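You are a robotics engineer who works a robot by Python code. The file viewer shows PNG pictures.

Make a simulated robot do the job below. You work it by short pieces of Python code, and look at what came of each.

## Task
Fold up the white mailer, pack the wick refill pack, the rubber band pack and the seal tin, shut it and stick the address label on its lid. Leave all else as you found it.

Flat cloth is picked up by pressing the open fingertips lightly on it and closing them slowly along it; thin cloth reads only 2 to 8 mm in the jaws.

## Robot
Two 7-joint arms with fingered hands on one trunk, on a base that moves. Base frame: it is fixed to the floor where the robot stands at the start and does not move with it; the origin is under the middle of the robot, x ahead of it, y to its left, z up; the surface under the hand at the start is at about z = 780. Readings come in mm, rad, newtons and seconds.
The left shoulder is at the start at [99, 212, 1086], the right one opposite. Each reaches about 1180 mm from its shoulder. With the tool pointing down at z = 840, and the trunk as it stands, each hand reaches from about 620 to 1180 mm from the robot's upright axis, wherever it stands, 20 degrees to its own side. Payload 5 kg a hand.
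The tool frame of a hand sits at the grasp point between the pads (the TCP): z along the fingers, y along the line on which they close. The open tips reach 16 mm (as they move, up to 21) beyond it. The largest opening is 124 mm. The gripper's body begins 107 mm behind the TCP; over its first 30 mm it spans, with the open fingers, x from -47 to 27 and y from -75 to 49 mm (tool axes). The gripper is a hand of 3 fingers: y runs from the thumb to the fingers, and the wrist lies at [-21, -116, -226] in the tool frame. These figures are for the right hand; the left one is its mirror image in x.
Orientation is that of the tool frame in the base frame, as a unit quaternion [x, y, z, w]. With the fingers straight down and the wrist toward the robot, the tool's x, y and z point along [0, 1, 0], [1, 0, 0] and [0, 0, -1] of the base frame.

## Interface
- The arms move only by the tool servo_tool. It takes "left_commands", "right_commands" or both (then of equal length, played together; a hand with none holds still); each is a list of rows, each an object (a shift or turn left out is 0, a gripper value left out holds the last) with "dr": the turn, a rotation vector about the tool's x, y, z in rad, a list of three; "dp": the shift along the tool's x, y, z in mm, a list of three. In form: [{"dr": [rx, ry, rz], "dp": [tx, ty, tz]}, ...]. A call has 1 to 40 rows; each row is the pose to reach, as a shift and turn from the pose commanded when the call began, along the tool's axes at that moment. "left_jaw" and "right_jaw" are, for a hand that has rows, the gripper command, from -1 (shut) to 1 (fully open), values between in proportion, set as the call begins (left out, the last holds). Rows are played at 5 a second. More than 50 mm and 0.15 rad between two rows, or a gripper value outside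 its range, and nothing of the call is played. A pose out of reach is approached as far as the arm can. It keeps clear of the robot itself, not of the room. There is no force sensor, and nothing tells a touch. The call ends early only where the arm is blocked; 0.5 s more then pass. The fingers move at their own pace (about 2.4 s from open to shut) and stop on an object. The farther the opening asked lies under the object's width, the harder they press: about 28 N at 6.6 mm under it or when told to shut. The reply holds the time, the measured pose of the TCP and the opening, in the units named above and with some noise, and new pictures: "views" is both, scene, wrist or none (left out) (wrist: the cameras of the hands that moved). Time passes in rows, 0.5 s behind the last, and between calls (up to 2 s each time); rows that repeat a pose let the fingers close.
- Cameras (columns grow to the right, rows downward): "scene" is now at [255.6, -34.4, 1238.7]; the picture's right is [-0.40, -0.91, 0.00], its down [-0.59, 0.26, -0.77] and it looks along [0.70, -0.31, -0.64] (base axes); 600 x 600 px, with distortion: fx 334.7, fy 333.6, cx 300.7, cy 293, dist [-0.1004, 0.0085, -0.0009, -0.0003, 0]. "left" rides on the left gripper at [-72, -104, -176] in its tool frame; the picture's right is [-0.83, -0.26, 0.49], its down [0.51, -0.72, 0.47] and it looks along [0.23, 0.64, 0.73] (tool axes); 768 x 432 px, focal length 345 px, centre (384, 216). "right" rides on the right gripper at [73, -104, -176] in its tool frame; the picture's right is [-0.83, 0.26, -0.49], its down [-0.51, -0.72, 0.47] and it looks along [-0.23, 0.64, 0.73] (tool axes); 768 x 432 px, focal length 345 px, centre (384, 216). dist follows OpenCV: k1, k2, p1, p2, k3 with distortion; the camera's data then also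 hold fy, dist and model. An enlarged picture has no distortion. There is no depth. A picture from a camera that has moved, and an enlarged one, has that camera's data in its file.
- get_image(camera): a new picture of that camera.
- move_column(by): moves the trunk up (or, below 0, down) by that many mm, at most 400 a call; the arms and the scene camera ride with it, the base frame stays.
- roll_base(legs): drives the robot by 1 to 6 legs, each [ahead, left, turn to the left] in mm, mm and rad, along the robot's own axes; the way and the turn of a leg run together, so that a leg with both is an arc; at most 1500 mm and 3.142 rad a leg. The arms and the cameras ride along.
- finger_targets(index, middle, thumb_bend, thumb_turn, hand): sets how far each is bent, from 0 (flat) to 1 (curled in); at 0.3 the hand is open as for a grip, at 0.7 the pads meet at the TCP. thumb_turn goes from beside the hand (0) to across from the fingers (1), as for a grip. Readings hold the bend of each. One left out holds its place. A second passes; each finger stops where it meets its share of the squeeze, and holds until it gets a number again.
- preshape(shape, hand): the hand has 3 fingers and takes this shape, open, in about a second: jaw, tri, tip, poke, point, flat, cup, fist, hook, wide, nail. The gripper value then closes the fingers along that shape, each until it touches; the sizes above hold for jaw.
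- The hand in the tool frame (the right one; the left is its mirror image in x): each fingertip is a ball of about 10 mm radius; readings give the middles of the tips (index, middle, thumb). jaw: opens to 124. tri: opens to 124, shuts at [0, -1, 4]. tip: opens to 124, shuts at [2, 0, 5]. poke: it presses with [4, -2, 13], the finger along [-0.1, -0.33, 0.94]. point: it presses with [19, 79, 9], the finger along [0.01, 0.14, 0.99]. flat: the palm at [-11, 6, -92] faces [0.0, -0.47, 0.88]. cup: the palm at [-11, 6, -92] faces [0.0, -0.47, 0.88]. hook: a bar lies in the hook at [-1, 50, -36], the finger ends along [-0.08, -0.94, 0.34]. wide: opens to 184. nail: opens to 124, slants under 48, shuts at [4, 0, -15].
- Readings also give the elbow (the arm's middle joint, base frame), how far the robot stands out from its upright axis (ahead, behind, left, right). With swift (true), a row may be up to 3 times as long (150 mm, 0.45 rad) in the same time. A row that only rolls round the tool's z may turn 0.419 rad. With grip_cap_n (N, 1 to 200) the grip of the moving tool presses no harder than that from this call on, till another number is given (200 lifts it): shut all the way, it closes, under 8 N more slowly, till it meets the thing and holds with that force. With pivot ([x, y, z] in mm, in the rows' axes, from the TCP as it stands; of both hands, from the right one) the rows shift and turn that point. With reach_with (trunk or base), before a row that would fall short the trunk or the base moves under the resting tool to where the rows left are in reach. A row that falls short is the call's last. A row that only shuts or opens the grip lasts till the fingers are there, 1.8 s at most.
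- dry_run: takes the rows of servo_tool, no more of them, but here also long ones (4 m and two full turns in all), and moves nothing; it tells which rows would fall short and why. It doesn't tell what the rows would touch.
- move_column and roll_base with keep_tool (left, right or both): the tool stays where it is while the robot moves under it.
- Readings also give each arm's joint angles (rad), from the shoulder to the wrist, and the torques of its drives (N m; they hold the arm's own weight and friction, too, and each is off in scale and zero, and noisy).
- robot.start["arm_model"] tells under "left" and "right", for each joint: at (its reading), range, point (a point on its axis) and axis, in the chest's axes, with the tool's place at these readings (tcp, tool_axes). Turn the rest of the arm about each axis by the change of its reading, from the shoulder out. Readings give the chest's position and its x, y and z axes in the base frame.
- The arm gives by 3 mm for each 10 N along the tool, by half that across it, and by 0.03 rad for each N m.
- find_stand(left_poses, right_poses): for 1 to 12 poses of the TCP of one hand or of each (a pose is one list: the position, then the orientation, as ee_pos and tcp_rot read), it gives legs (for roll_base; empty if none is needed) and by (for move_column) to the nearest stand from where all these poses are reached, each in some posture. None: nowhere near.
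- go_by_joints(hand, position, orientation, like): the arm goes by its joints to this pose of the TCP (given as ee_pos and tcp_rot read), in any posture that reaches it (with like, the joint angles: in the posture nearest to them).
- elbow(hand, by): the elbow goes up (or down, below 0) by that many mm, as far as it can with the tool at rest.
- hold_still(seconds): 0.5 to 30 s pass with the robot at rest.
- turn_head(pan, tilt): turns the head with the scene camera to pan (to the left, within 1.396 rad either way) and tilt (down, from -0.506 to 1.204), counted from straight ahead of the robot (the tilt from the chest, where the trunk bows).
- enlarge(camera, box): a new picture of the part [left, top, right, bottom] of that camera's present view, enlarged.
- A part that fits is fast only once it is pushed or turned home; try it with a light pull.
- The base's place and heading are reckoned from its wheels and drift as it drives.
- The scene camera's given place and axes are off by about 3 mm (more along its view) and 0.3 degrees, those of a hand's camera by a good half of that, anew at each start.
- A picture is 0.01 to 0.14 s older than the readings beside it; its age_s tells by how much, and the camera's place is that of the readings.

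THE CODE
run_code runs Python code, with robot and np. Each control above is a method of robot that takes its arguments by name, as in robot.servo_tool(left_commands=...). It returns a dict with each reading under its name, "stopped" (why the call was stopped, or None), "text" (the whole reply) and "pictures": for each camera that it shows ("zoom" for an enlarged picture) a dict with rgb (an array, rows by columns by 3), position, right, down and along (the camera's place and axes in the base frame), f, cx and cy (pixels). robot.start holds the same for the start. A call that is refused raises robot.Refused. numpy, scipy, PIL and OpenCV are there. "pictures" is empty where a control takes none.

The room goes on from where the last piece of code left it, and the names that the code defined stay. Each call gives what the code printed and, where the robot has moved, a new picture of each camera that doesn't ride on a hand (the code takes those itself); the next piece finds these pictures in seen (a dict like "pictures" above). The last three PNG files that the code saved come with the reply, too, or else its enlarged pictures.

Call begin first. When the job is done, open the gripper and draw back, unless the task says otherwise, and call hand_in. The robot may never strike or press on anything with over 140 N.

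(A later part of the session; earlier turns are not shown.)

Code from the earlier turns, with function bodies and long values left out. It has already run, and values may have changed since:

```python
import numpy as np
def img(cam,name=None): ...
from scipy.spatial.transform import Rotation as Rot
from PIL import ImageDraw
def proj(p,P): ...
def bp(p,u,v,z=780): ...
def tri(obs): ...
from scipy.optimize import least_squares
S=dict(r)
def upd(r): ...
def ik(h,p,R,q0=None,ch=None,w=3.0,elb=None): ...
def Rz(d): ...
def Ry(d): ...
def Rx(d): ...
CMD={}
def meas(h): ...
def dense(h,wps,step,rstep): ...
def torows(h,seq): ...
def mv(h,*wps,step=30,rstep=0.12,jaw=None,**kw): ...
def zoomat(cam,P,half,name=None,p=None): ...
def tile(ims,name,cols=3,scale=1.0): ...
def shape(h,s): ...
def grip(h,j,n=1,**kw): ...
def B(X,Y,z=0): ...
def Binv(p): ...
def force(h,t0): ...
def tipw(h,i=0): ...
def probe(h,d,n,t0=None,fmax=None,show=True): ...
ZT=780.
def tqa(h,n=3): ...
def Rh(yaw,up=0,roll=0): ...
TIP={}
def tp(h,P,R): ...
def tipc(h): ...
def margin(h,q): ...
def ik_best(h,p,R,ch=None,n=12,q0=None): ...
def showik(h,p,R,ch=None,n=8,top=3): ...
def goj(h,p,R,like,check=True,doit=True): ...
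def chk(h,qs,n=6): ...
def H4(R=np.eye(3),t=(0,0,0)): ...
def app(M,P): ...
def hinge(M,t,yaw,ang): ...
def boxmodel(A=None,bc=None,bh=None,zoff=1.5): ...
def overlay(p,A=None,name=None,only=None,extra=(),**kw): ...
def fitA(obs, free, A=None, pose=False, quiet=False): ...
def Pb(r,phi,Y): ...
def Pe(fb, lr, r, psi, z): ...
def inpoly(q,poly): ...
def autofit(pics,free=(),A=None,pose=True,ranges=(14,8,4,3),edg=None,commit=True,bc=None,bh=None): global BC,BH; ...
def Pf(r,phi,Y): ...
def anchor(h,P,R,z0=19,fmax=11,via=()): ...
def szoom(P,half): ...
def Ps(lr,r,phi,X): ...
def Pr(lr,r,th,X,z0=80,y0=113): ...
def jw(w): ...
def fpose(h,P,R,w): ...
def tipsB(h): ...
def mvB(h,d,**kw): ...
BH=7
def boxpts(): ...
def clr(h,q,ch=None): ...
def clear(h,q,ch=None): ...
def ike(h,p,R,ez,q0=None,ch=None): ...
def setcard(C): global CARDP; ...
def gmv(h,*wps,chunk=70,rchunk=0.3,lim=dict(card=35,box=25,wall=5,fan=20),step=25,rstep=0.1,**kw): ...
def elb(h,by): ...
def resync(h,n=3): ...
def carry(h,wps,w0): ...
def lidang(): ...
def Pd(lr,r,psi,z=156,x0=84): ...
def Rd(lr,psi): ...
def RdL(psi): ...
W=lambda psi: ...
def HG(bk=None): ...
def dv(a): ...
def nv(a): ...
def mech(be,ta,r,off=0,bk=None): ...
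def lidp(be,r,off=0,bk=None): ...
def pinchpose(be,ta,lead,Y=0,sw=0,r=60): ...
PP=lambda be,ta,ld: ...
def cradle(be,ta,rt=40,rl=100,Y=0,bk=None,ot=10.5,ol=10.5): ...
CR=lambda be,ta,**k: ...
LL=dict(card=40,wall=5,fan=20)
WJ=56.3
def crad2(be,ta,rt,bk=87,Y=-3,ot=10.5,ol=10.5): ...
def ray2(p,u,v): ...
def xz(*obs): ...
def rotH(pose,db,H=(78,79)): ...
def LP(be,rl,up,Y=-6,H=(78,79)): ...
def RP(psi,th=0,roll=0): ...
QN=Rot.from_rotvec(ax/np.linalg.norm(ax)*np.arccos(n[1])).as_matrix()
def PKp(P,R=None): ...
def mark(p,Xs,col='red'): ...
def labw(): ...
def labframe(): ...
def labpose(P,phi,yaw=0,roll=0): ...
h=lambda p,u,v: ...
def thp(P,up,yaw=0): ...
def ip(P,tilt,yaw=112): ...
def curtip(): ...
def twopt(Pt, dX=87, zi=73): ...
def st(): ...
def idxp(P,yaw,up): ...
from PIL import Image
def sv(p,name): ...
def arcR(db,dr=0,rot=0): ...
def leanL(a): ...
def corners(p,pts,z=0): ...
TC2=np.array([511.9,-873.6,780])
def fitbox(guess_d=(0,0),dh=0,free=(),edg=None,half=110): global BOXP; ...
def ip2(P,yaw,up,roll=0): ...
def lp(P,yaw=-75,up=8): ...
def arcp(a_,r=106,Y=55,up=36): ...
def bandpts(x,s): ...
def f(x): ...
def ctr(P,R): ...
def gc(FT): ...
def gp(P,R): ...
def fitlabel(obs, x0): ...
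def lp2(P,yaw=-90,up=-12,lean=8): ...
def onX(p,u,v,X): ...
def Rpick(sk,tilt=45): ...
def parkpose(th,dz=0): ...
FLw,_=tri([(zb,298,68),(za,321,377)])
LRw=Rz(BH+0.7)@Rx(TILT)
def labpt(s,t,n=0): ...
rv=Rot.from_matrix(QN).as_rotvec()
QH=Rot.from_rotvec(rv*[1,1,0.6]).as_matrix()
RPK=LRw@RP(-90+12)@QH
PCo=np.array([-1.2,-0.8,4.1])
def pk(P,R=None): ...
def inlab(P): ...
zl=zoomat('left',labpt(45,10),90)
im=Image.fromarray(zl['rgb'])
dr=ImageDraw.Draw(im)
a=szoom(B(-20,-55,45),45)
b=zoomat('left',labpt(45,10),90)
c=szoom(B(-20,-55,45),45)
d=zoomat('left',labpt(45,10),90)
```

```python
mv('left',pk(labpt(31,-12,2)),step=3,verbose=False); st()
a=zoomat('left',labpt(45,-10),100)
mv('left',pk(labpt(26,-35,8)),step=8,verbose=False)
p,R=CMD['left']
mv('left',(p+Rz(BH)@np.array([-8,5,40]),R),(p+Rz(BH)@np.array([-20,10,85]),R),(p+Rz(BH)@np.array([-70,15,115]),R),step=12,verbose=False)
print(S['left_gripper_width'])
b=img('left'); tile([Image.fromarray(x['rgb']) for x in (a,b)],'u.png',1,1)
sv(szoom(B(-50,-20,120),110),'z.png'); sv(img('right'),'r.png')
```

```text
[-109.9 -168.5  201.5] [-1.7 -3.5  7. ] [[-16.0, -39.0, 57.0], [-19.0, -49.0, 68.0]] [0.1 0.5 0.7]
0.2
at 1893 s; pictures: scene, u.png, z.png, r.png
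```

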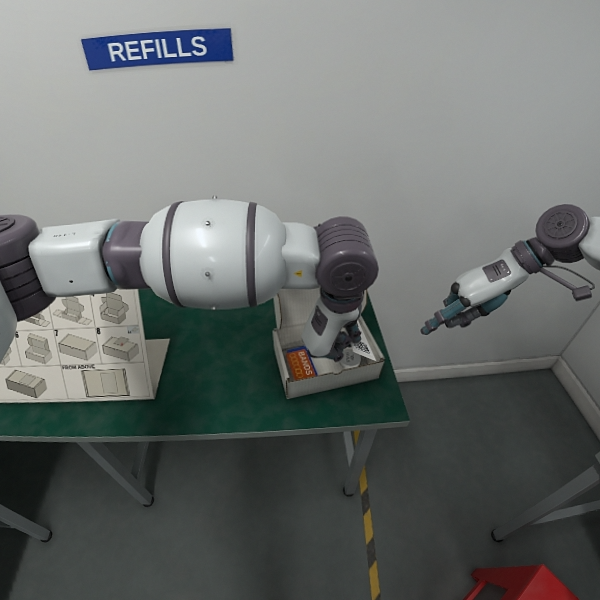

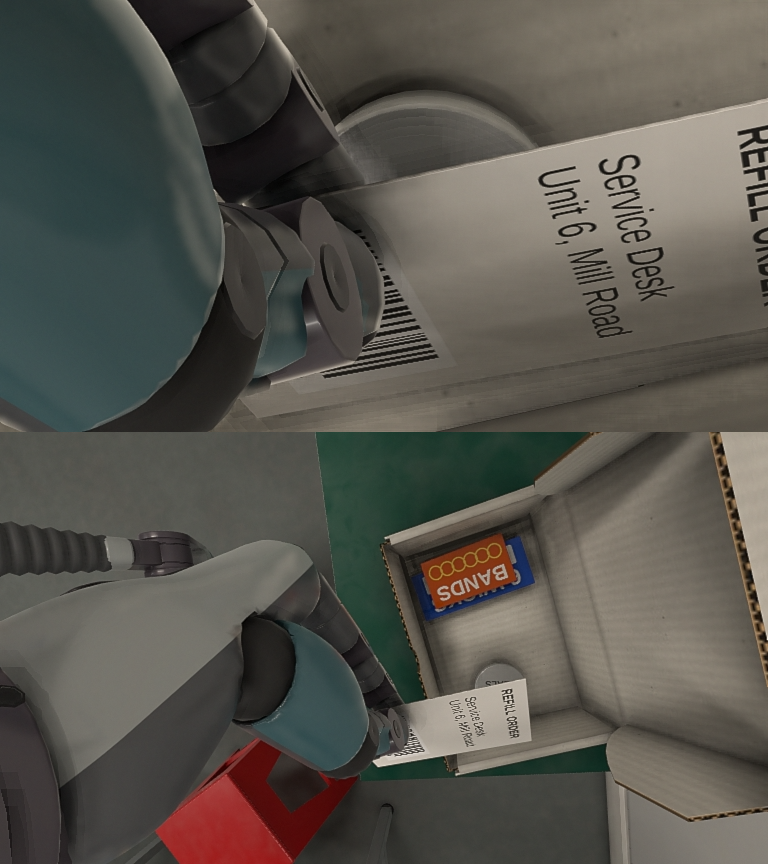

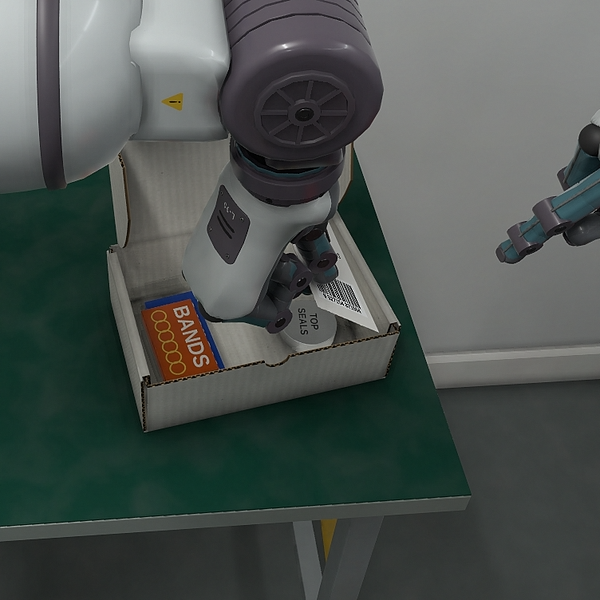

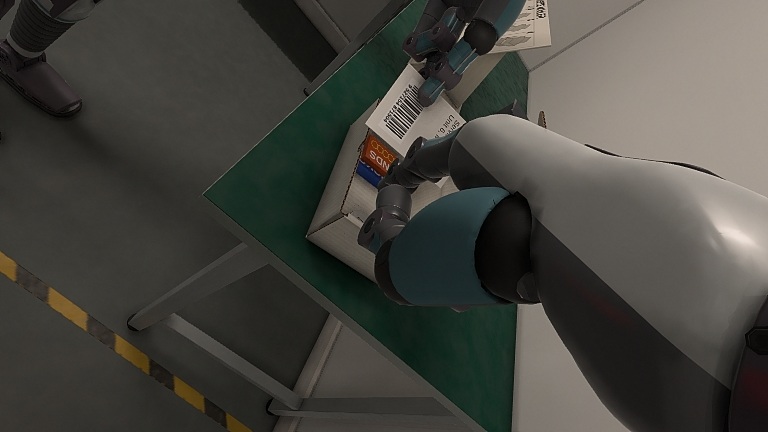

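```python
gmv('right',ip(B(-50,-175,120),8,88),ip(B(-42,-150,40),5,90),ip(B(-42,-140,28),5,90),lim=LL)
mv('right',ip(B(-42,-127,28),5,90),ip(B(-38,-92,28),5,90),step=7,verbose=False)
mv('right',ip(B(-38,-110,32),5,90),ip(B(-40,-150,120),5,90),verbose=False)
z=szoom(B(0,20,50),110); sv(z,'z.png')
a=bp(z,*proj(z,B(-77,116,1)),ZT+1)
pl=img('left'); sv(pl,'l.png')
```

```text
right pos [ 709.5 -896.3  811.1] err [3.6 0.1 1.5] rerr [4. 3. 0.] w 118.8 clr card 561 fing, box 29 fing, fan 165 upper, wall 355 fore, table 68 thumb q [1.69, 0.81, -1.8, 1.23, 2.28, -1.05, -1.75]
elbow [376.0, -1170.4, 1221.9]
at 1900 s; pictures: scene, z.png, l.png
```

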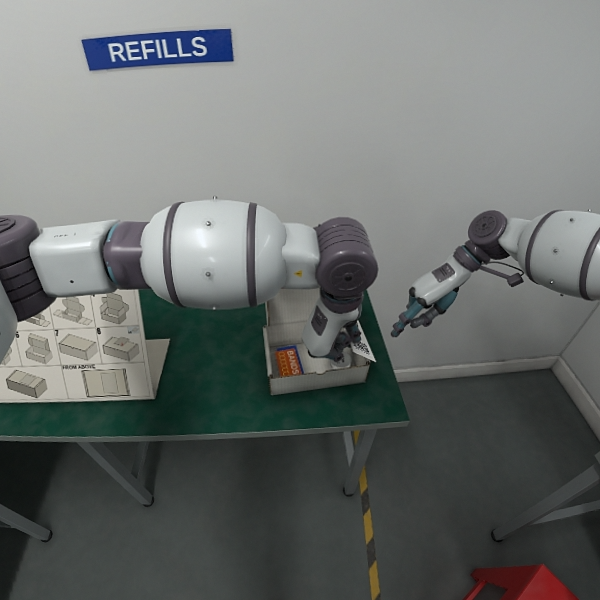

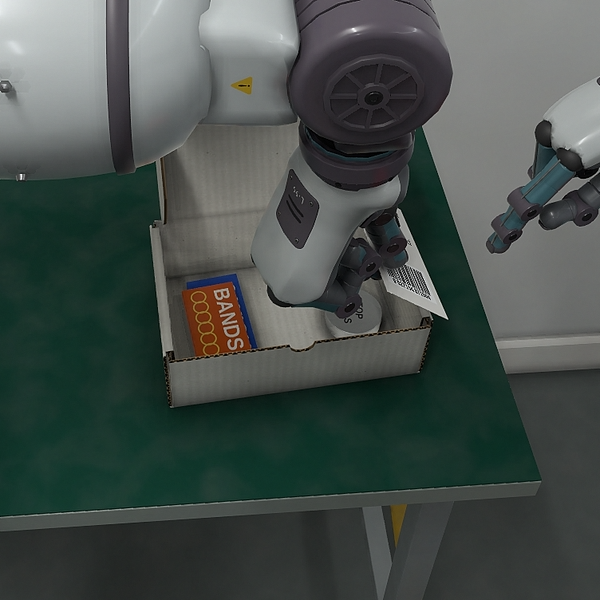

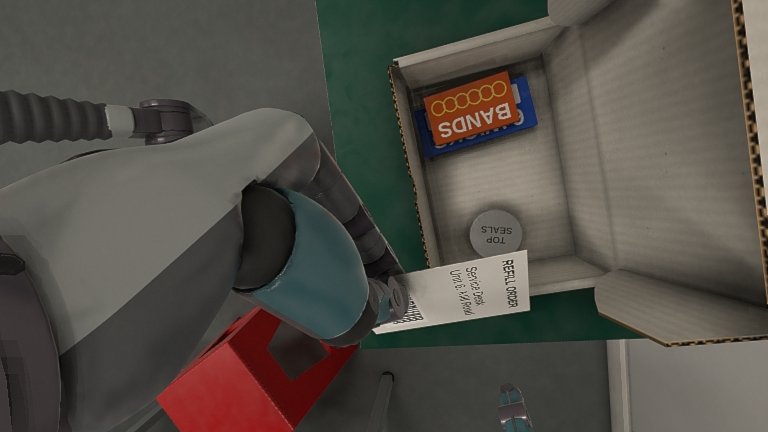

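```python
a=bp(z,171,407,ZT+1); b=bp(z,421,373,ZT+1); bh0=np.degrees(np.arctan2(*(a-b)[[1,0]]))-90; print(np.linalg.norm(a-b),bh0)
bc0=(a+b)/2+Rz(bh0)@np.array([77,0,0])
autofit([z],free=[],edg={'front':[0,1,2,3],'sL':[0,1,2,3]},ranges=(8,5,3),bc=bc0,bh=bh0); BOXP=boxpts()
print([(Rz(-7.6)@(B(X,Y)-TC2)).round(0)[:2].tolist() for X,Y in [(-77,-116),(77,-116),(-77,116)]])
print('corner',bp(z,541,481,ZT), bp(z,0,516,ZT), bp(z,425,133,ZT))
zl=robot.enlarge(camera='left',box=[350,225,560,350])['pictures']['zoom']; sv(zl,'l.png')
p,R=meas('left'); zs=szoom(p+[10,-25,-20],35); sv(zs,'z.png')
```

```text
231.28527442141467 12.627649833356983
fit {} [ 658.3 -650.1   13.2] n 128 med 0.56
[[109.0, 79.0], [263.0, 94.0], [87.0, 310.0]]
corner [ 512.3 -874.3  780. ] [ 452.6 -431.9  780. ] [ 952.2 -814.8  780. ]
at 1900 s; pictures: l.png, z.png
```

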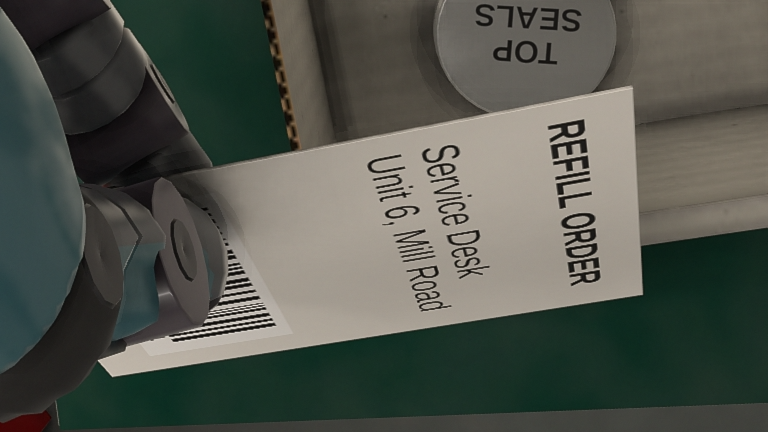

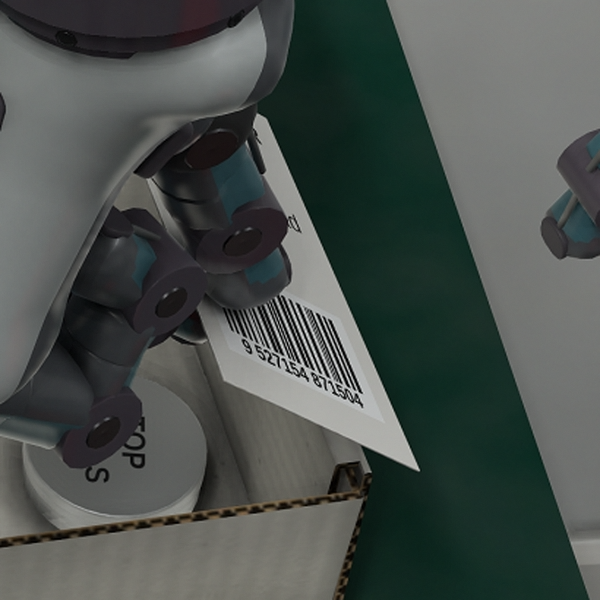

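```python
c,R=fitlabel([(zl,(57,38),(632,87)),(zl,(57,-38),(642,294)),(zl,(-57,-38),(112,376)),(zs,(-57,38),(224,381)),(zs,(-57,-38),(419,471)),(zs,(57,-38),(265,117))],[-70,-70,170,5,42,0])
ph,Rhd=meas('left'); LCt=Rhd.T@(c-ph); LRt=Rhd.T@R; print(LCt,LRt.round(2))
print('pinch in label',R.T@(ph+Rhd@np.array([-2,-3.3,4])-c))
def labL(C,Rl): Rt=Rl@LRt.T; return (np.array(C,float)-Rt@LCt,Rt)
TC2=np.array([512.2,-874.2,780]); TH2=7.7
def TT(a,b,z=0): return TC2+Rz(TH2)@np.array([a,b,z],float)
THP=37; RLP=Rz(TH2+THP); CP=TT(23,26,0)
pose=labL(CP,RLP); pin=pose[0]+pose[1]@np.array([-4,4,5]); print('under tip',Rz(-TH2)@(pin-TC2))
wps=[labL(TT(20,140,170),Rz(TH2+20)@Rx(25)),labL(TT(15,60,110),Rz(TH2+33)@Rx(5)),labL(CP+[0,0,50],RLP),labL(CP,RLP)]
q=S['left_joint angles']
for w in wps:
    q,e=ik('left',*w,q0=q,w=1); print(q.round(2).tolist(),round(e,1),clear('left',q))
print(robot.dry_run(left_commands=torows('left',dense('left',wps,60,0.15)))['text'][:600])
```

```text
label [-67.  -73.1 170.8   5.2  42.2  -2.9] res 13.5
  FL [-126.5  -48.3  194.2]  FR [-121.3 -104.4  143.2]  BL [-12.7 -41.8 198.5]  BR [ -7.6 -97.9 147.4]
[-21.7  -6.2  40.4] [[-1.  -0.2  0.2]
 [-0.2  0.1 -1. ]
 [ 0.2 -1.  -0.1]]
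pinch in label [-26.6  31.3   5.5]
under tip [-16.7  35.4  -2.1]
[1.6, 0.59, -1.56, 2.28, -2.1, 1.31, 0.85] 0.0 card 252 upper, box 163 fing, fan 639 thumb, wall 589 cam, table 154 fing
[1.26, 0.46, -1.58, 2.21, -2.78, 1.19, 1.17] 0.0 card 224 upper, box 160 fing, fan 567 palm, wall 645 upper, table 54 fing
[1.4, 0.35, -1.8, 2.05, -2.86, 1.06, 1.44] 26.6 card 207 upper, box 134 thumb, fan 538 palm, wall 604 upper, table -2 fing
[0.92, 0.39, -1.37, 1.96, -2.86, 1.02, 0.91] 37.3 card 257 upper, box 117 thumb, fan 561 palm, wall 632 thumb, table -53 fing
left hand would fall short: row 7, 8, 9 (row 7: joint 5 at its end (1 is at the shoulder); short by 12.0 mm and 0.017 rad; another posture of the arm reaches the last pose; with reach_with the robot looks for a place from which the rows are in reach)
left fingertips at the last pose, as now bent (base frame): [[491.0, -841.0, 778.0], [420.0, -813.0, 796.0], [490.0, -842.0, 792.0]]
at 1900 s; pictures: scene
```

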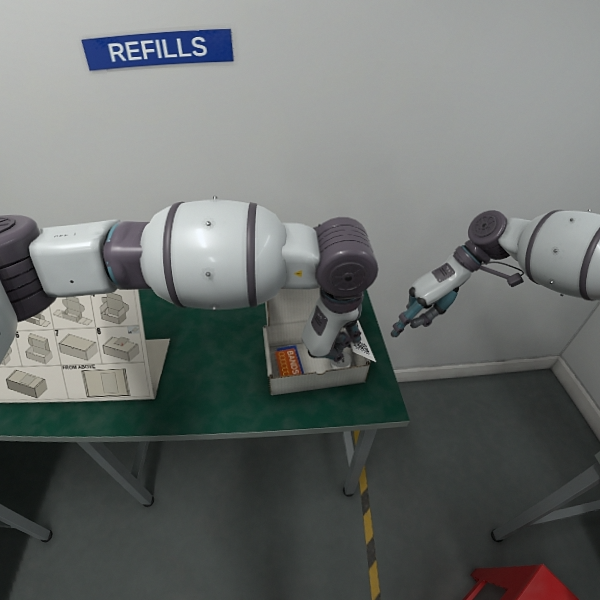

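```python
pinw=ph+Rhd@np.array([-2,-3.3,4])
obs=[(zl,(1,1),(632,87)),(zl,(1,-1),(642,294)),(zl,(-1,-1),(112,376)),(zs,(-1,1),(224,381)),(zs,(-1,-1),(419,471))]
def f(x):
    c=B(*x[:3]); R=Rz(BH+x[3])@Rx(x[4])@Ry(x[5])
    r=[proj(p,c+R@np.array([q[0]*x[6],q[1]*x[7],0]))-np.array(uv)-(x[8:10] if p is zs else 0) for p,q,uv in obs]
    return np.r_[np.concatenate(r),3*(R.T@(pinw-c))[2],0.5*(x[6]-57),0.5*(x[7]-38),0.15*x[8:10]]
s=least_squares(f,[-67,-73,171,5,42,-3,57,38,0,0]); print(s.x.round(1),s.fun.round(1))
x=s.x; c=B(*x[:3]); R=Rz(BH+x[3])@Rx(x[4])@Ry(x[5]); LCt=Rhd.T@(c-ph); LRt=Rhd.T@R; print('pinch in label',R.T@(pinw-c))
for THP in [22,18,14]:
    RLP=Rz(TH2+THP); CP=TT(21,28,0)
    pose=labL(CP,RLP); pin=pose[0]+pose[1]@np.array([-4,4,5]); print(THP,'under tip',Rz(-TH2)@(pin-TC2))
    wps=[labL(TT(20,140,170),Rz(TH2+14)@Rx(25)),labL(TT(15,60,110),Rz(TH2+THP)@Rx(5)),labL(CP+[0,0,50],RLP),labL(CP,RLP)]
    print(robot.dry_run(left_commands=torows('left',dense('left',wps,60,0.15)))['text'][:300])
```

```text
[-67.5 -67.1 182.5   6.2  43.8  -4.9  55.9  38.1 -31.6 -27.6] [-1.   0.2  1.4  0.2 -0.6  1.5  0.7 -1.9 -1.4  1.3  2.8 -0.6  0.1 -4.7 -4.1]
pinch in label [-26.8  19.3   0.9]
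22 under tip [-10.6  35.9  -6.7]
every row is in reach
left fingertips at the last pose, as now bent (base frame): [[497.0, -840.0, 773.0], [437.0, -793.0, 791.0], [496.0, -840.0, 788.0]]
18 under tip [-10.   38.1  -6.7]
every row is in reach
left fingertips at the last pose, as now bent (base frame): [[497.0, -838.0, 773.0], [441.0, -787.0, 791.0], [496.0, -838.0, 788.0]]
14 under tip [-9.2 40.2 -6.7]
every row is in reach
left fingertips at the last pose, as now bent (base frame): [[497.0, -835.0, 773.0], [445.0, -781.0, 791.0], [497.0, -836.0, 788.0]]
at 1900 s; pictures: scene
```

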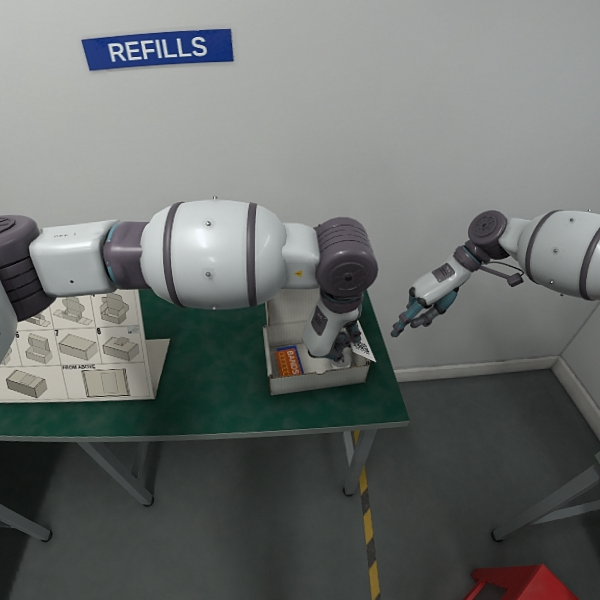

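```python
gmv('right',ip(B(-60,-290,170),5,90),lim=LL)
LCt=Rhd.T@(B(-67.3,-71,175)-ph)
THP=21; RLP=Rz(TH2+THP); CP=TT(20,28,0)
gmv('left',labL(TT(20,140,170),Rz(TH2+14)@Rx(25)),labL(TT(15,60,110),Rz(TH2+THP)@Rx(5)),labL(CP+[0,0,45],RLP),lim=LL,step=20,rstep=0.08)
zs=szoom(CP+[0,0,25],55); sv(zs,'z.png')
zl=zoomat('left',CP+[0,0,45],110); sv(zl,'l.png'); pr=img('right'); sv(pr,'r.png')
```

```text
right pos [  705.7 -1018.8   953. ] err [ 3.8 -1.3  1.4] rerr [ 5. -7.  3.] w 118.8 clr card 684 fing, box 207 fing, fan 147 upper, wall 387 wrist, table 209 thumb q [1.89, 1.02, -1.8, 1.31, 2.31, -1.23, -1.7]
elbow [318.4, -1244.9, 1290.2]
left pos [ 486.6 -829.3  826. ] err [-0.7  1.5 -0.3] rerr [ 2. -4. -1.] w 0.2 clr card 238 upper, box 108 cam, fan 574 thumb, wall 612 cam, table -23 fing q [1.18, 0.51, -1.6, 2.03, -2.78, 0.78, 0.92]
elbow [289.1, -225.2, 1014.3]
at 1908 s; pictures: scene, z.png, l.png, r.png
```

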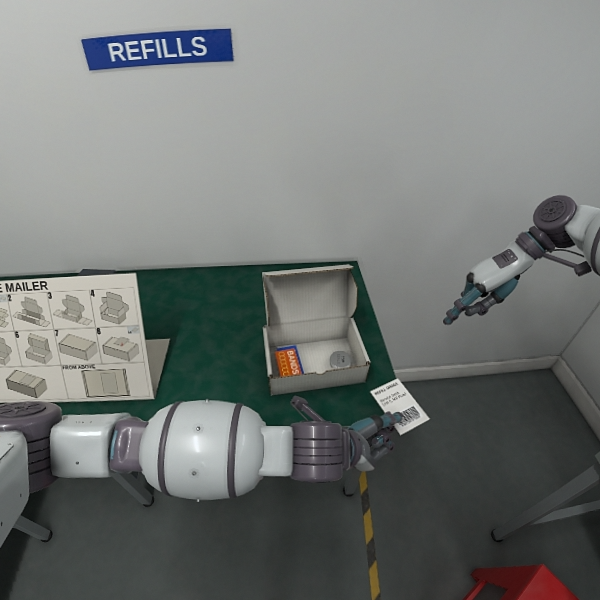

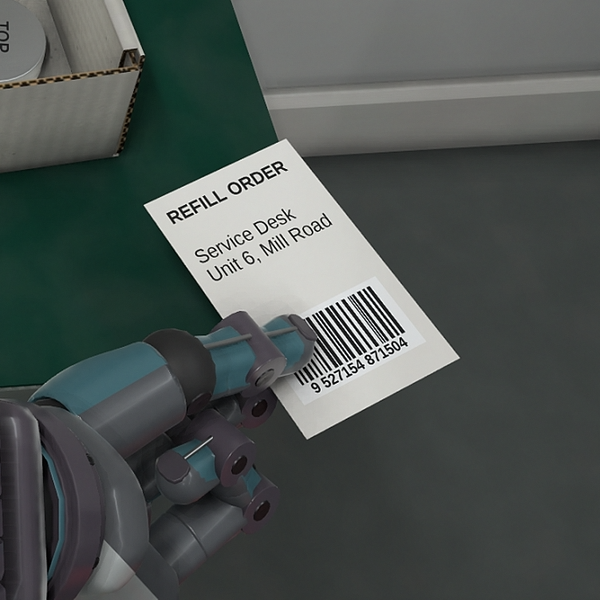

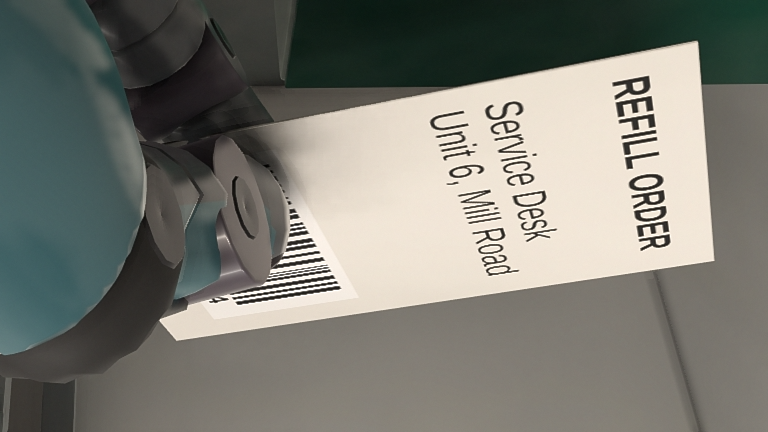

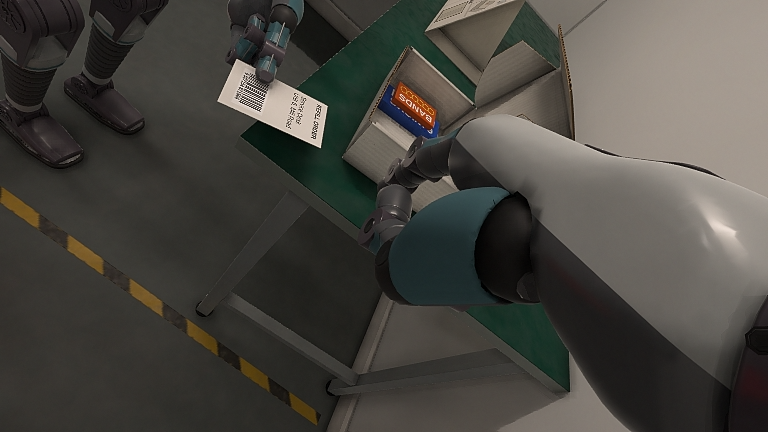

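```python
zr=robot.enlarge(camera='right',box=[190,45,370,175])['pictures']['zoom']; sv(zr,'r.png')
def TTi(P): return Rz(-TH2)@(np.array(P)-TC2)
for n,o in [('BL',[(zs,144,206),(zl,697,41),(pr,327.5,106)]),('BR',[(zs,286,138),(zl,714,260),(pr,321,147.5)]),('FR',[(zs,459,358),(zl,177,340),(pr,218,101)]),('FL',[(zs,306,439),(pr,237.5,59)])]:
    X,r=tri(o); print(n,TTi(X).round(1),r)
print('corner',TTi(bp(pr,240,136,ZT)).round(1))
print([TTi(tipw('left',i)).round(1) for i in range(3)])
```

```text
BL [57.1 86.5 45.6] [2.2 2.4 0.9]
BR [84.7 15.9 49.3] [2.2 2.2 0.9]
FR [-21.6 -25.9  47.3] [1.4 2.3 1.3]
FL [-50.1  44.9  44.9] [0.5 0.5]
corner [ 4.2 -4.8  0. ]
[array([-14.6,  45.7,  40.1]), array([-66.7, 101. ,  58.1]), array([-15. ,  45.8,  55.4])]
at 1908 s; pictures: r.png
```

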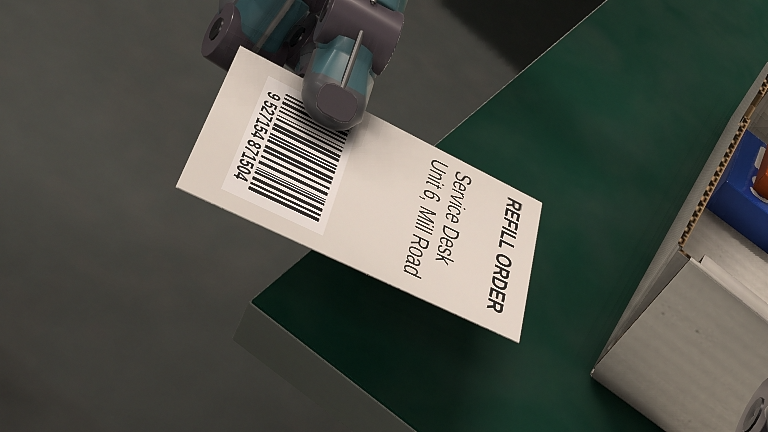

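```python
print('front edge by left cam',TTi(bp(zl,288,80,ZT)).round(1),TTi(bp(zl,297,5,ZT)).round(1),'right edge',TTi(bp(zl,420,86,ZT)).round(1),TTi(bp(zl,750,83,ZT)).round(1))
print('corner by right',TTi(bp(zr,251,302,ZT)).round(1),TTi(bp(zr,607,0,ZT)).round(1))
p,R=CMD['left']; cw=TT(17.5,30.3,46.8); Rw=Rz(TH2+21.5)@Rx(-2.2)@Ry(-0.6)
LCt=R.T@(cw-p); LRt=R.T@Rw
RLP=Rz(TH2+21.5); 
mv('left',labL(TT(20,29,20),RLP),labL(TT(20,29,6),RLP),step=6,verbose=False)
print([TTi(tipw('left',i)).round(1) for i in range(3)])
zs=szoom(TT(15,30,0),45); sv(zs,'z.png')
zl=zoomat('left',TT(15,30,0),110); sv(zl,'l.png'); zr=zoomat('right',TT(15,30,0),90); sv(zr,'r.png')
```

```text
front edge by left cam [6.  7.6 0. ] [ 5.4 36.2  0. ] right edge [37.   4.8  0. ] [114.6   5.4   0. ]
corner by right [ 4.1 -4.7  0. ] [  1.7 310.4   0. ]
[array([-12. ,  42.1,  -0.4]), array([-63.7,  96.8,  20.5]), array([-12. ,  41.8,  14.9])]
at 1910 s; pictures: scene, z.png, l.png, r.png
```

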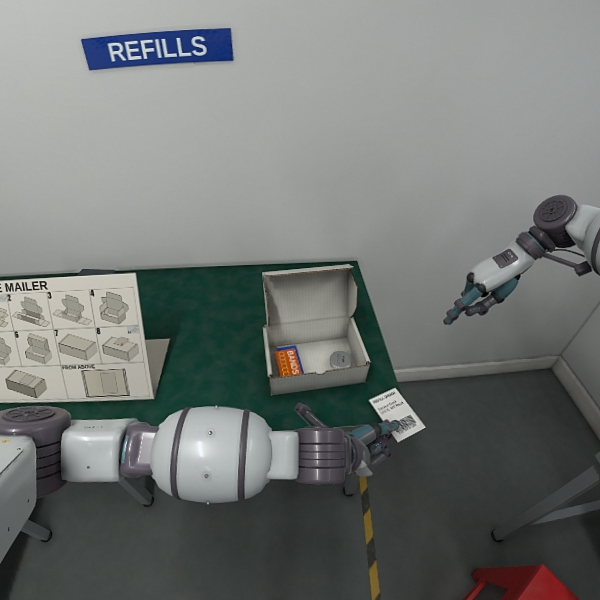

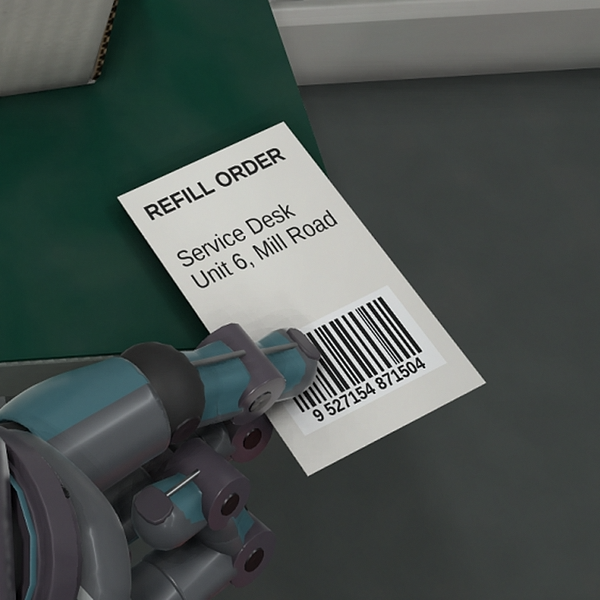

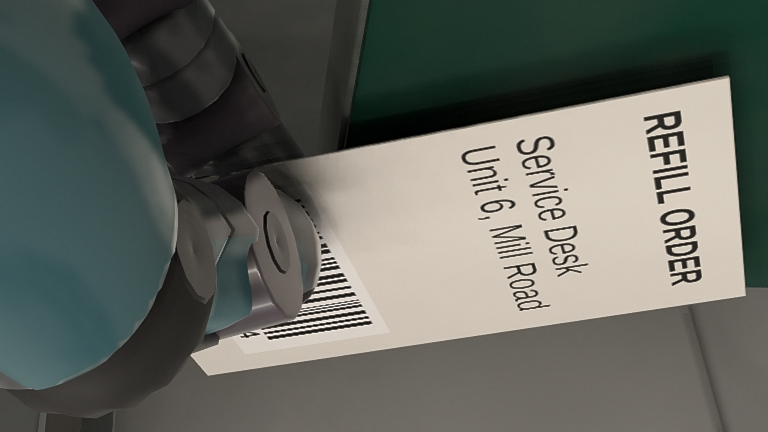

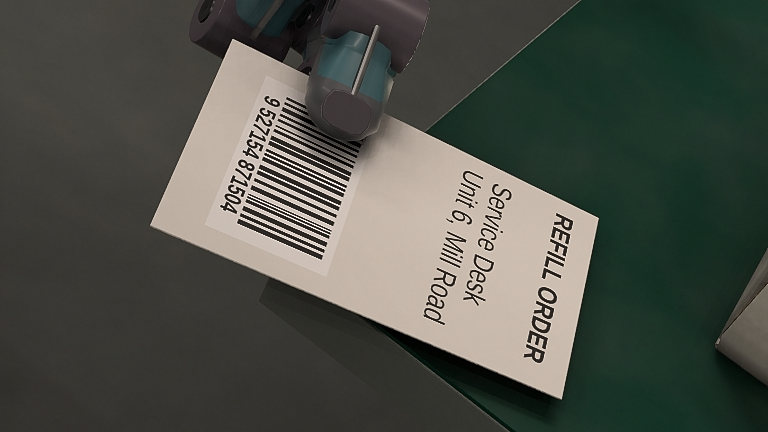

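```python
t0L=tqa('left')
mv('left',labL(TT(24,30,5),RLP),labL(TT(24,30,0.5),RLP),step=1.5,verbose=False); st()
print([TTi(tipw('left',i)).round(1) for i in range(3)])
a=zoomat('left',TT(15,30,0),110)
grip('left',jw(22),6); upd(robot.hold_still(seconds=1)); print(S['left_gripper_width'])
b=zoomat('left',TT(15,30,0),110)
tile([Image.fromarray(x['rgb']) for x in (a,b)],'u.png',1,1)
zs=szoom(TT(15,30,0),45); sv(zs,'z.png')
```

```text
[ -57.  -292.4  170.9] [ 1.1 -3.1  3.7] [[-197.0, -140.0, -4.0], [-197.0, -140.0, 11.0]] [-0.1  0.   0.2]
[array([-7.5, 44.5, -4.4]), array([-59.2,  99.2,  16.5]), array([-7.5, 44.2, 10.9])]
21.4
at 1916 s; pictures: scene, u.png, z.png
```

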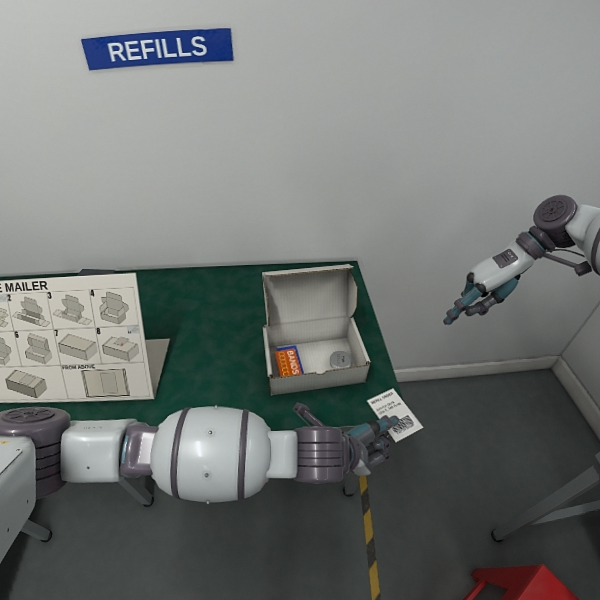

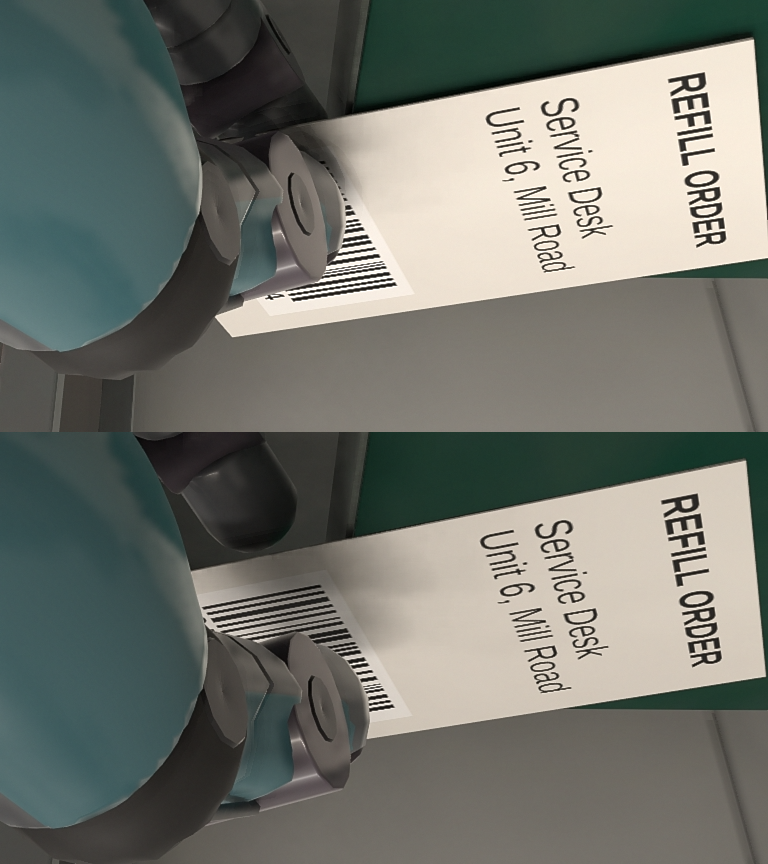

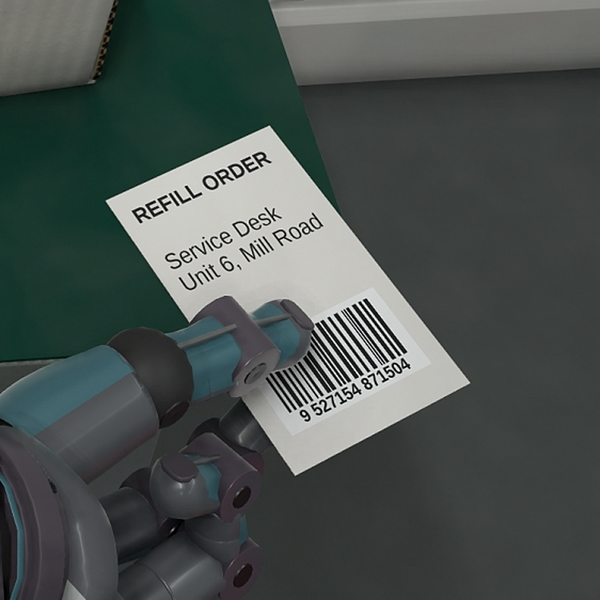

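```python
p,R=CMD['left']; d=RLP@np.array([-0.25,1,0])
mv('left',(p+d*20,R),(p+d*55,R),step=6,verbose=False)
zs=szoom(TT(15,30,0),45); sv(zs,'z.png')
gmv('left',(p+d*90+[0,0,60],R),labL(TT(0,220,200),Rz(TH2+14)@Rx(25)),lim=LL)
goj('left',[540,-480,1100],Rh(BH-70,8),[1.9,1.05,-1.7,2.15,1.4,-0.8,0.0],doit=False)
```

```text
left pos [ 446.5 -641.7  992.1] err [-1.   1.4 -0.6] rerr [ 2.  3. -5.] w 21.4 clr card 303 fore, box 181 fing, fan 716 thumb, wall 582 cam, table 181 fing q [1.69, 0.82, -1.59, 2.38, -1.92, 1.21, 0.63]
elbow [308.5, -100.9, 1226.2]
target [1.95, 1.15, -1.6, 2.15, 1.63, -0.77, -0.08] 0.0
0.0 [ 445.7 -641.5  992.4] card 303 fore, box 181 fing, fan 716 thumb, wall 582 cam, table 181 fing
0.17 [ 385.9 -692.3 1043.8] card 296 fore, box 235 cam, fan 691 fing, wall 589 cam, table 232 fing
0.33 [ 411.5 -719.9 1140.8] card 292 fore, box 247 cam, fan 655 fing, wall 597 fore, table 325 cam
0.5 [ 507.4 -694.1 1207.8] card 293 fore, box 241 thumb, fan 671 fing, wall 566 thumb, table 343 cam
0.67 [ 599.3 -617.8 1201.2] card 290 fore, box 190 thumb, fan 737 fing, wall 498 thumb, table 368 cam
0.83 [ 615.2 -532.2 1142.4] card 250 thumb, box 175 fing, fan 807 fing, wall 462 fing, table 366 thumb
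1.0 [ 540. -480. 1100.] card 238 thumb, box 166 fing, fan 843 fing, wall 480 fing, table 349 thumb
at 1923 s; pictures: scene, z.png
```

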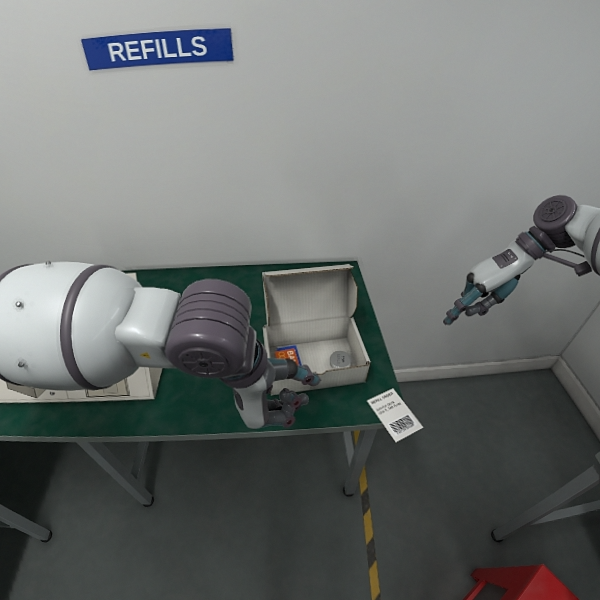

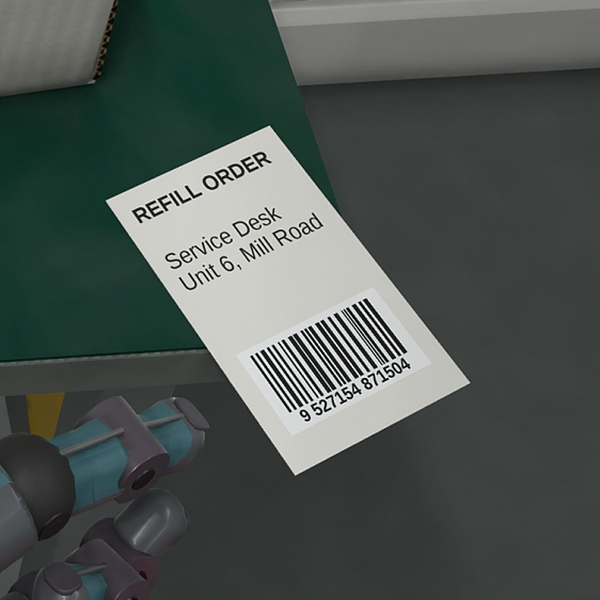

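```python
ZLAB=zs
print([TTi(bp(zs,*uv,ZT+0.6)).round(1).tolist() for uv in [(106,201),(269,125),(470,383),(296,475)]])
goj('left',[540,-480,1100],Rh(BH-70,8),[1.9,1.05,-1.7,2.15,1.4,-0.8,0.0],check=False)
z=szoom(B(0,0,70),85)
autofit([z],free=[],edg={'front':[0,1,2,3],'sL':[1,3],'sR':[1],'dR':[3,4,5],'dL':[3,4,5]},ranges=(8,5,3)); BOXP=boxpts()
sv(z,'z.png'); pl=img('left'); sv(pl,'l.png'); zr=zoomat('right',B(0,30,30),130); sv(zr,'r.png')
```

```text
[[59.4, 85.4, 0.6], [87.3, 15.4, 0.6], [-18.4, -26.2, 0.6], [-45.8, 43.6, 0.6]]
target [1.95, 1.15, -1.6, 2.15, 1.63, -0.77, -0.08] 0.0
None
left pos [ 541.2 -479.6 1100.2] err [1.2 0.4 0.2] rerr [-4. -3.  0.] w 21.4 clr card 238 thumb, box 165 fing, fan 843 fing, wall 480 fing, table 349 thumb q [1.86, 1.15, -1.51, 2.14, 1.61, -0.8, -0.08]
fit {} [ 658.1 -650.    13. ] n 153 med 0.54
at 1930 s; pictures: scene, z.png, l.png, r.png
```

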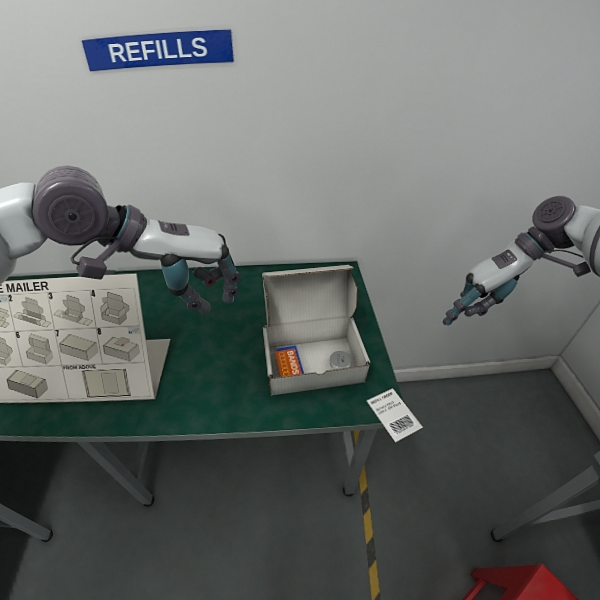

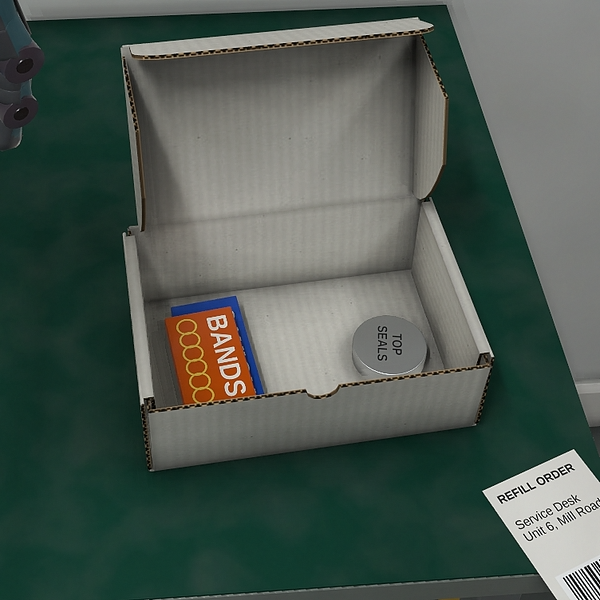

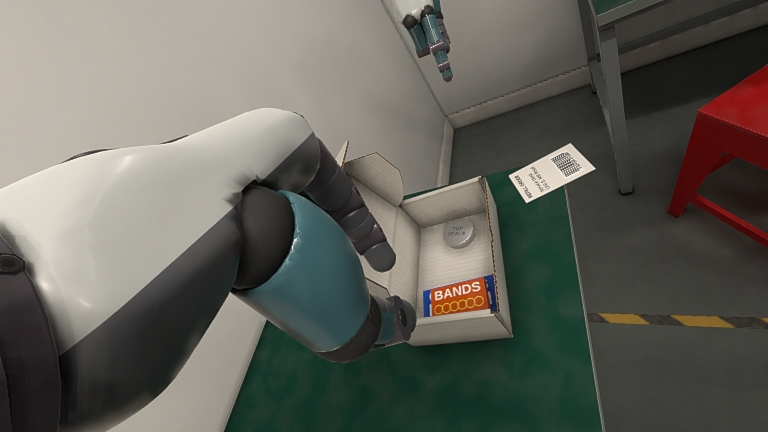

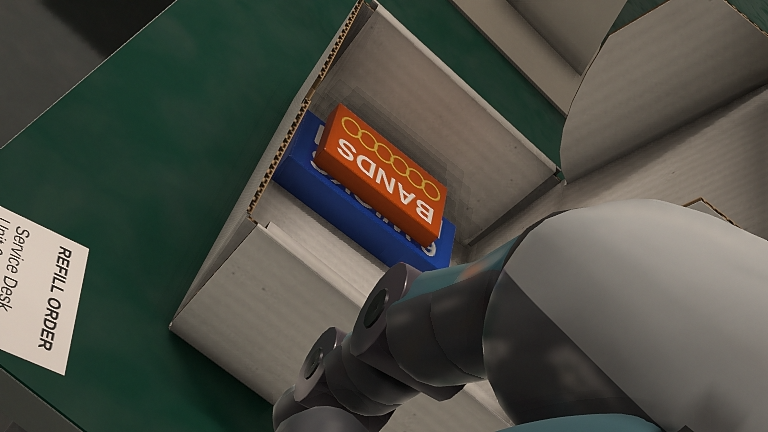

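```python
for n,uv,zz in [('wickBL',(171,306),21.5),('wickBR',(238,297),21.5),('wickR',(264,394),21.5),('bandBL',(166,318),35.5),('bandBR',(232,309),35.5),('bandL',(183,403),35.5),('tinR',(426,345),19),('tinL',(352,345),19),('tinF',(392,376),19),('tinB',(386,315),19)]: print(n,Binv(bp(z,*uv,ZT+zz)).round(1))
for n,uv,zz in [('bandFL',(339,103),35.5),('bandFR',(323,150),35.5),('bandBL',(447,185),35.5),('bandBR',(436,238),35.5),('wickFR',(286,152),21.5),('wickFL',(309,111),21.5),('wickBL',(455,224),21.5)]: print(n,Binv(bp(zr,*uv,ZT+zz)).round(1))
```

```text
wickBL [48.5 84.7 21.5]
wickBR [49.2 33.6 21.5]
wickR [-40.2  28.6  21.5]
bandBL [26.4 90.1 35.5]
bandBR [27.1 41.2 35.5]
bandL [-48.4  86.1  35.5]
tinR [-15.2 -96.   19. ]
tinL [ -6.7 -42.5  19. ]
tinF [-37.9 -64.6  19. ]
tinB [ 16.5 -73.8  19. ]
bandFL [-55.2  82.5  35.5]
bandFR [-51.4  32.2  35.5]
bandBL [28.3 93.5 35.5]
bandBR [32.  38.6 35.5]
wickFR [-66.4  29.   21.5]
wickFL [-65.9  78.   21.5]
wickBL [49.  89.2 21.5]
at 1930 s; pictures: none, as the robot has not moved
```

```python
grip('left',jw(30),1,grip_cap_n=200); shape('left','point'); upd(robot.hold_still(seconds=1.0)); print(S['left_fingertips'],TIP['left'])
gmv('left',lp(B(-70,150,220)),lp(B(-57,113.5,125)),lp(B(-57,113.5,101)),lim=LL)
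print(tipsB('left').round(1))
sv(szoom(B(-57,113,80),40),'z.png')
print(WJ)
for be,ta,rt in [(68,68,32),(55,80,36),(45,90,40),(36,98,40),(28,104,40)]:
    try:
        pose,rl,up=crad2(be,ta,rt,bk=86,Y=45); q,e=ik('right',*pose,q0=[1.9,0.7,-1.9,2.0,0.8,-0.9,1.5],w=1); print(be,ta,'rl %.0f up %.0f'%(rl,up),Binv(pose[0]).round(0),q.round(2).tolist(),round(e,1),clear('right',q))
    except Exception as ex: print(be,ex)
```

```text
[[-19.0, 78.2, -0.9], [14.1, -8.1, -69.9], [-23.1, 37.4, -31.6]] [-18.7  79.   -0.8]
left pos [ 557.1 -474.3  869.1] err [ 0.1  0.1 -0.1] rerr [-1. -0.  0.] w 118.9 clr card 106 wrist, box 62 fing, fan 843 fing, wall 464 palm, table 116 thumb q [1.57, 1.05, -1.66, 1.93, 1.56, -0.52, -0.41]
elbow [212.0, -34.4, 1214.4]
[[-57.4 114.3 100.9]
 [-50.1 214.7 157.2]
 [-72.9 156.4 125.6]]
56.3
68 68 rl 96 up -40 [ 28.  45. 199.] [1.87, 0.34, -1.66, 1.32, 1.58, -1.48, 0.82] 0.0 card 270 cam, box -22 fing, fan 386 upper, wall 299 fing, table 193 fing
55 80 rl 95 up -20 [  0.  45. 180.] [1.97, 0.48, -1.84, 1.71, 1.3, -1.18, 1.15] 0.0 card 289 cam, box -14 fing, fan 344 upper, wall 342 fing, table 200 fing
45 90 rl 94 up -4 [-16.  45. 160.] [1.97, 0.55, -1.93, 1.93, 0.87, -1.11, 1.47] 0.0 card 309 fing, box 8 fing, fan 316 upper, wall 376 fing, table 196 fing
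36 98 rl 90 up 7 [-24.  45. 140.] [1.88, 0.58, -1.93, 2.02, 0.56, -1.16, 1.63] 0.0 card 312 fing, box 31 fing, fan 284 upper, wall 397 fing, table 171 thumb
28 104 rl 86 up 15 [-28.  45. 123.] [1.79, 0.6, -1.93, 2.06, 0.3, -1.22, 1.72] 0.0 card 314 fing, box 41 fing, fan 257 upper, wall 413 fing, table 144 thumb
at 1938 s; pictures: scene, z.png
```

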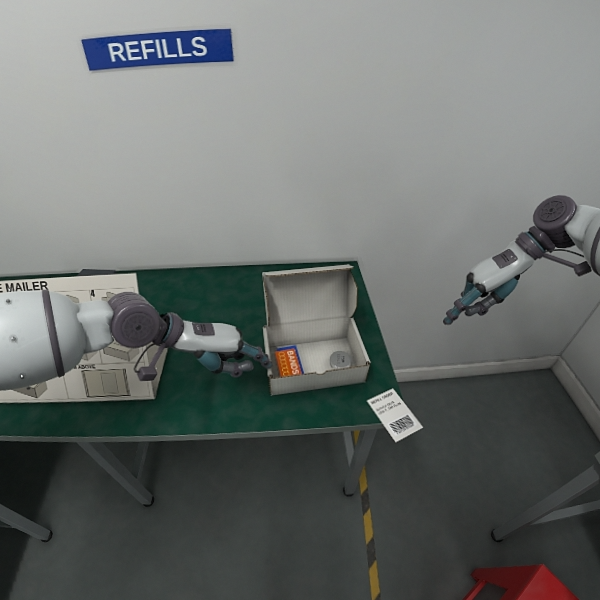

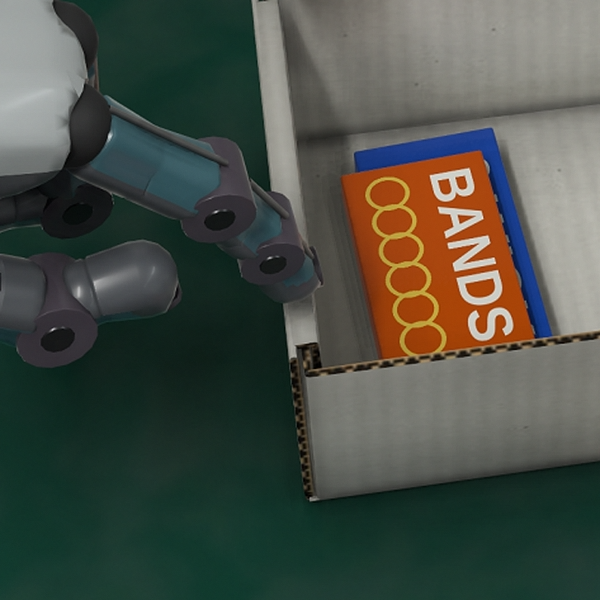

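```python
mv('left',lp(B(-58,116,96)),step=5,verbose=False); t0L=tqa('left')
probe('left',[0,0,-2],10,t0=t0L,fmax=9.5,show=False); print(tipsB('left')[0].round(1),force('left',t0L).round(1))
gmv('right',ip(B(-80,-220,270),5,85),lim=LL)
shape('right','jaw'); grip('right',1,3,grip_cap_n=200)
gmv('right',(B(-60,-140,310),Rh(BH+45,0)),(B(-20,20,320),Rh(BH,0)),(B(66,45,300),Rh(BH,0)),lim=LL)
print(tipsB('right').round(0),S['right_gripper_width'])
sv(szoom(B(40,40,170),140),'z.png'); sv(img('left'),'l.png'); sv(img('right'),'r.png')
```

```text
[-58.9 117.3  86.3] [ 0.1  1.8 13.2]
right pos [ 661.3 -960.1 1052.5] err [ 2.6 -3.5  1.5] rerr [-3. -4.  3.] w 118.8 clr card 631 fing, box 194 fing, fan 161 upper, wall 430 wrist, table 309 thumb q [2.02, 1.11, -1.78, 1.59, 2.23, -1.17, -1.37]
elbow [284.5, -1267.7, 1325.4]
right pos [ 713.1 -592.3 1080.4] err [ 0.7 -0.9  0.4] rerr [ 5. -4. -1.] w 117.2 clr card 324 fing, box 86 thumb, fan 402 upper, wall 296 fing, table 339 thumb q [2.25, 0.48, -1.98, 1.78, 1.14, -1.02, 1.33]
elbow [448.4, -1035.4, 1428.2]
[[138.  53. 296.]
 [139.  28. 296.]
 [ -6.  44. 298.]] 117.2
at 1964 s; pictures: scene, z.png, l.png, r.png
```

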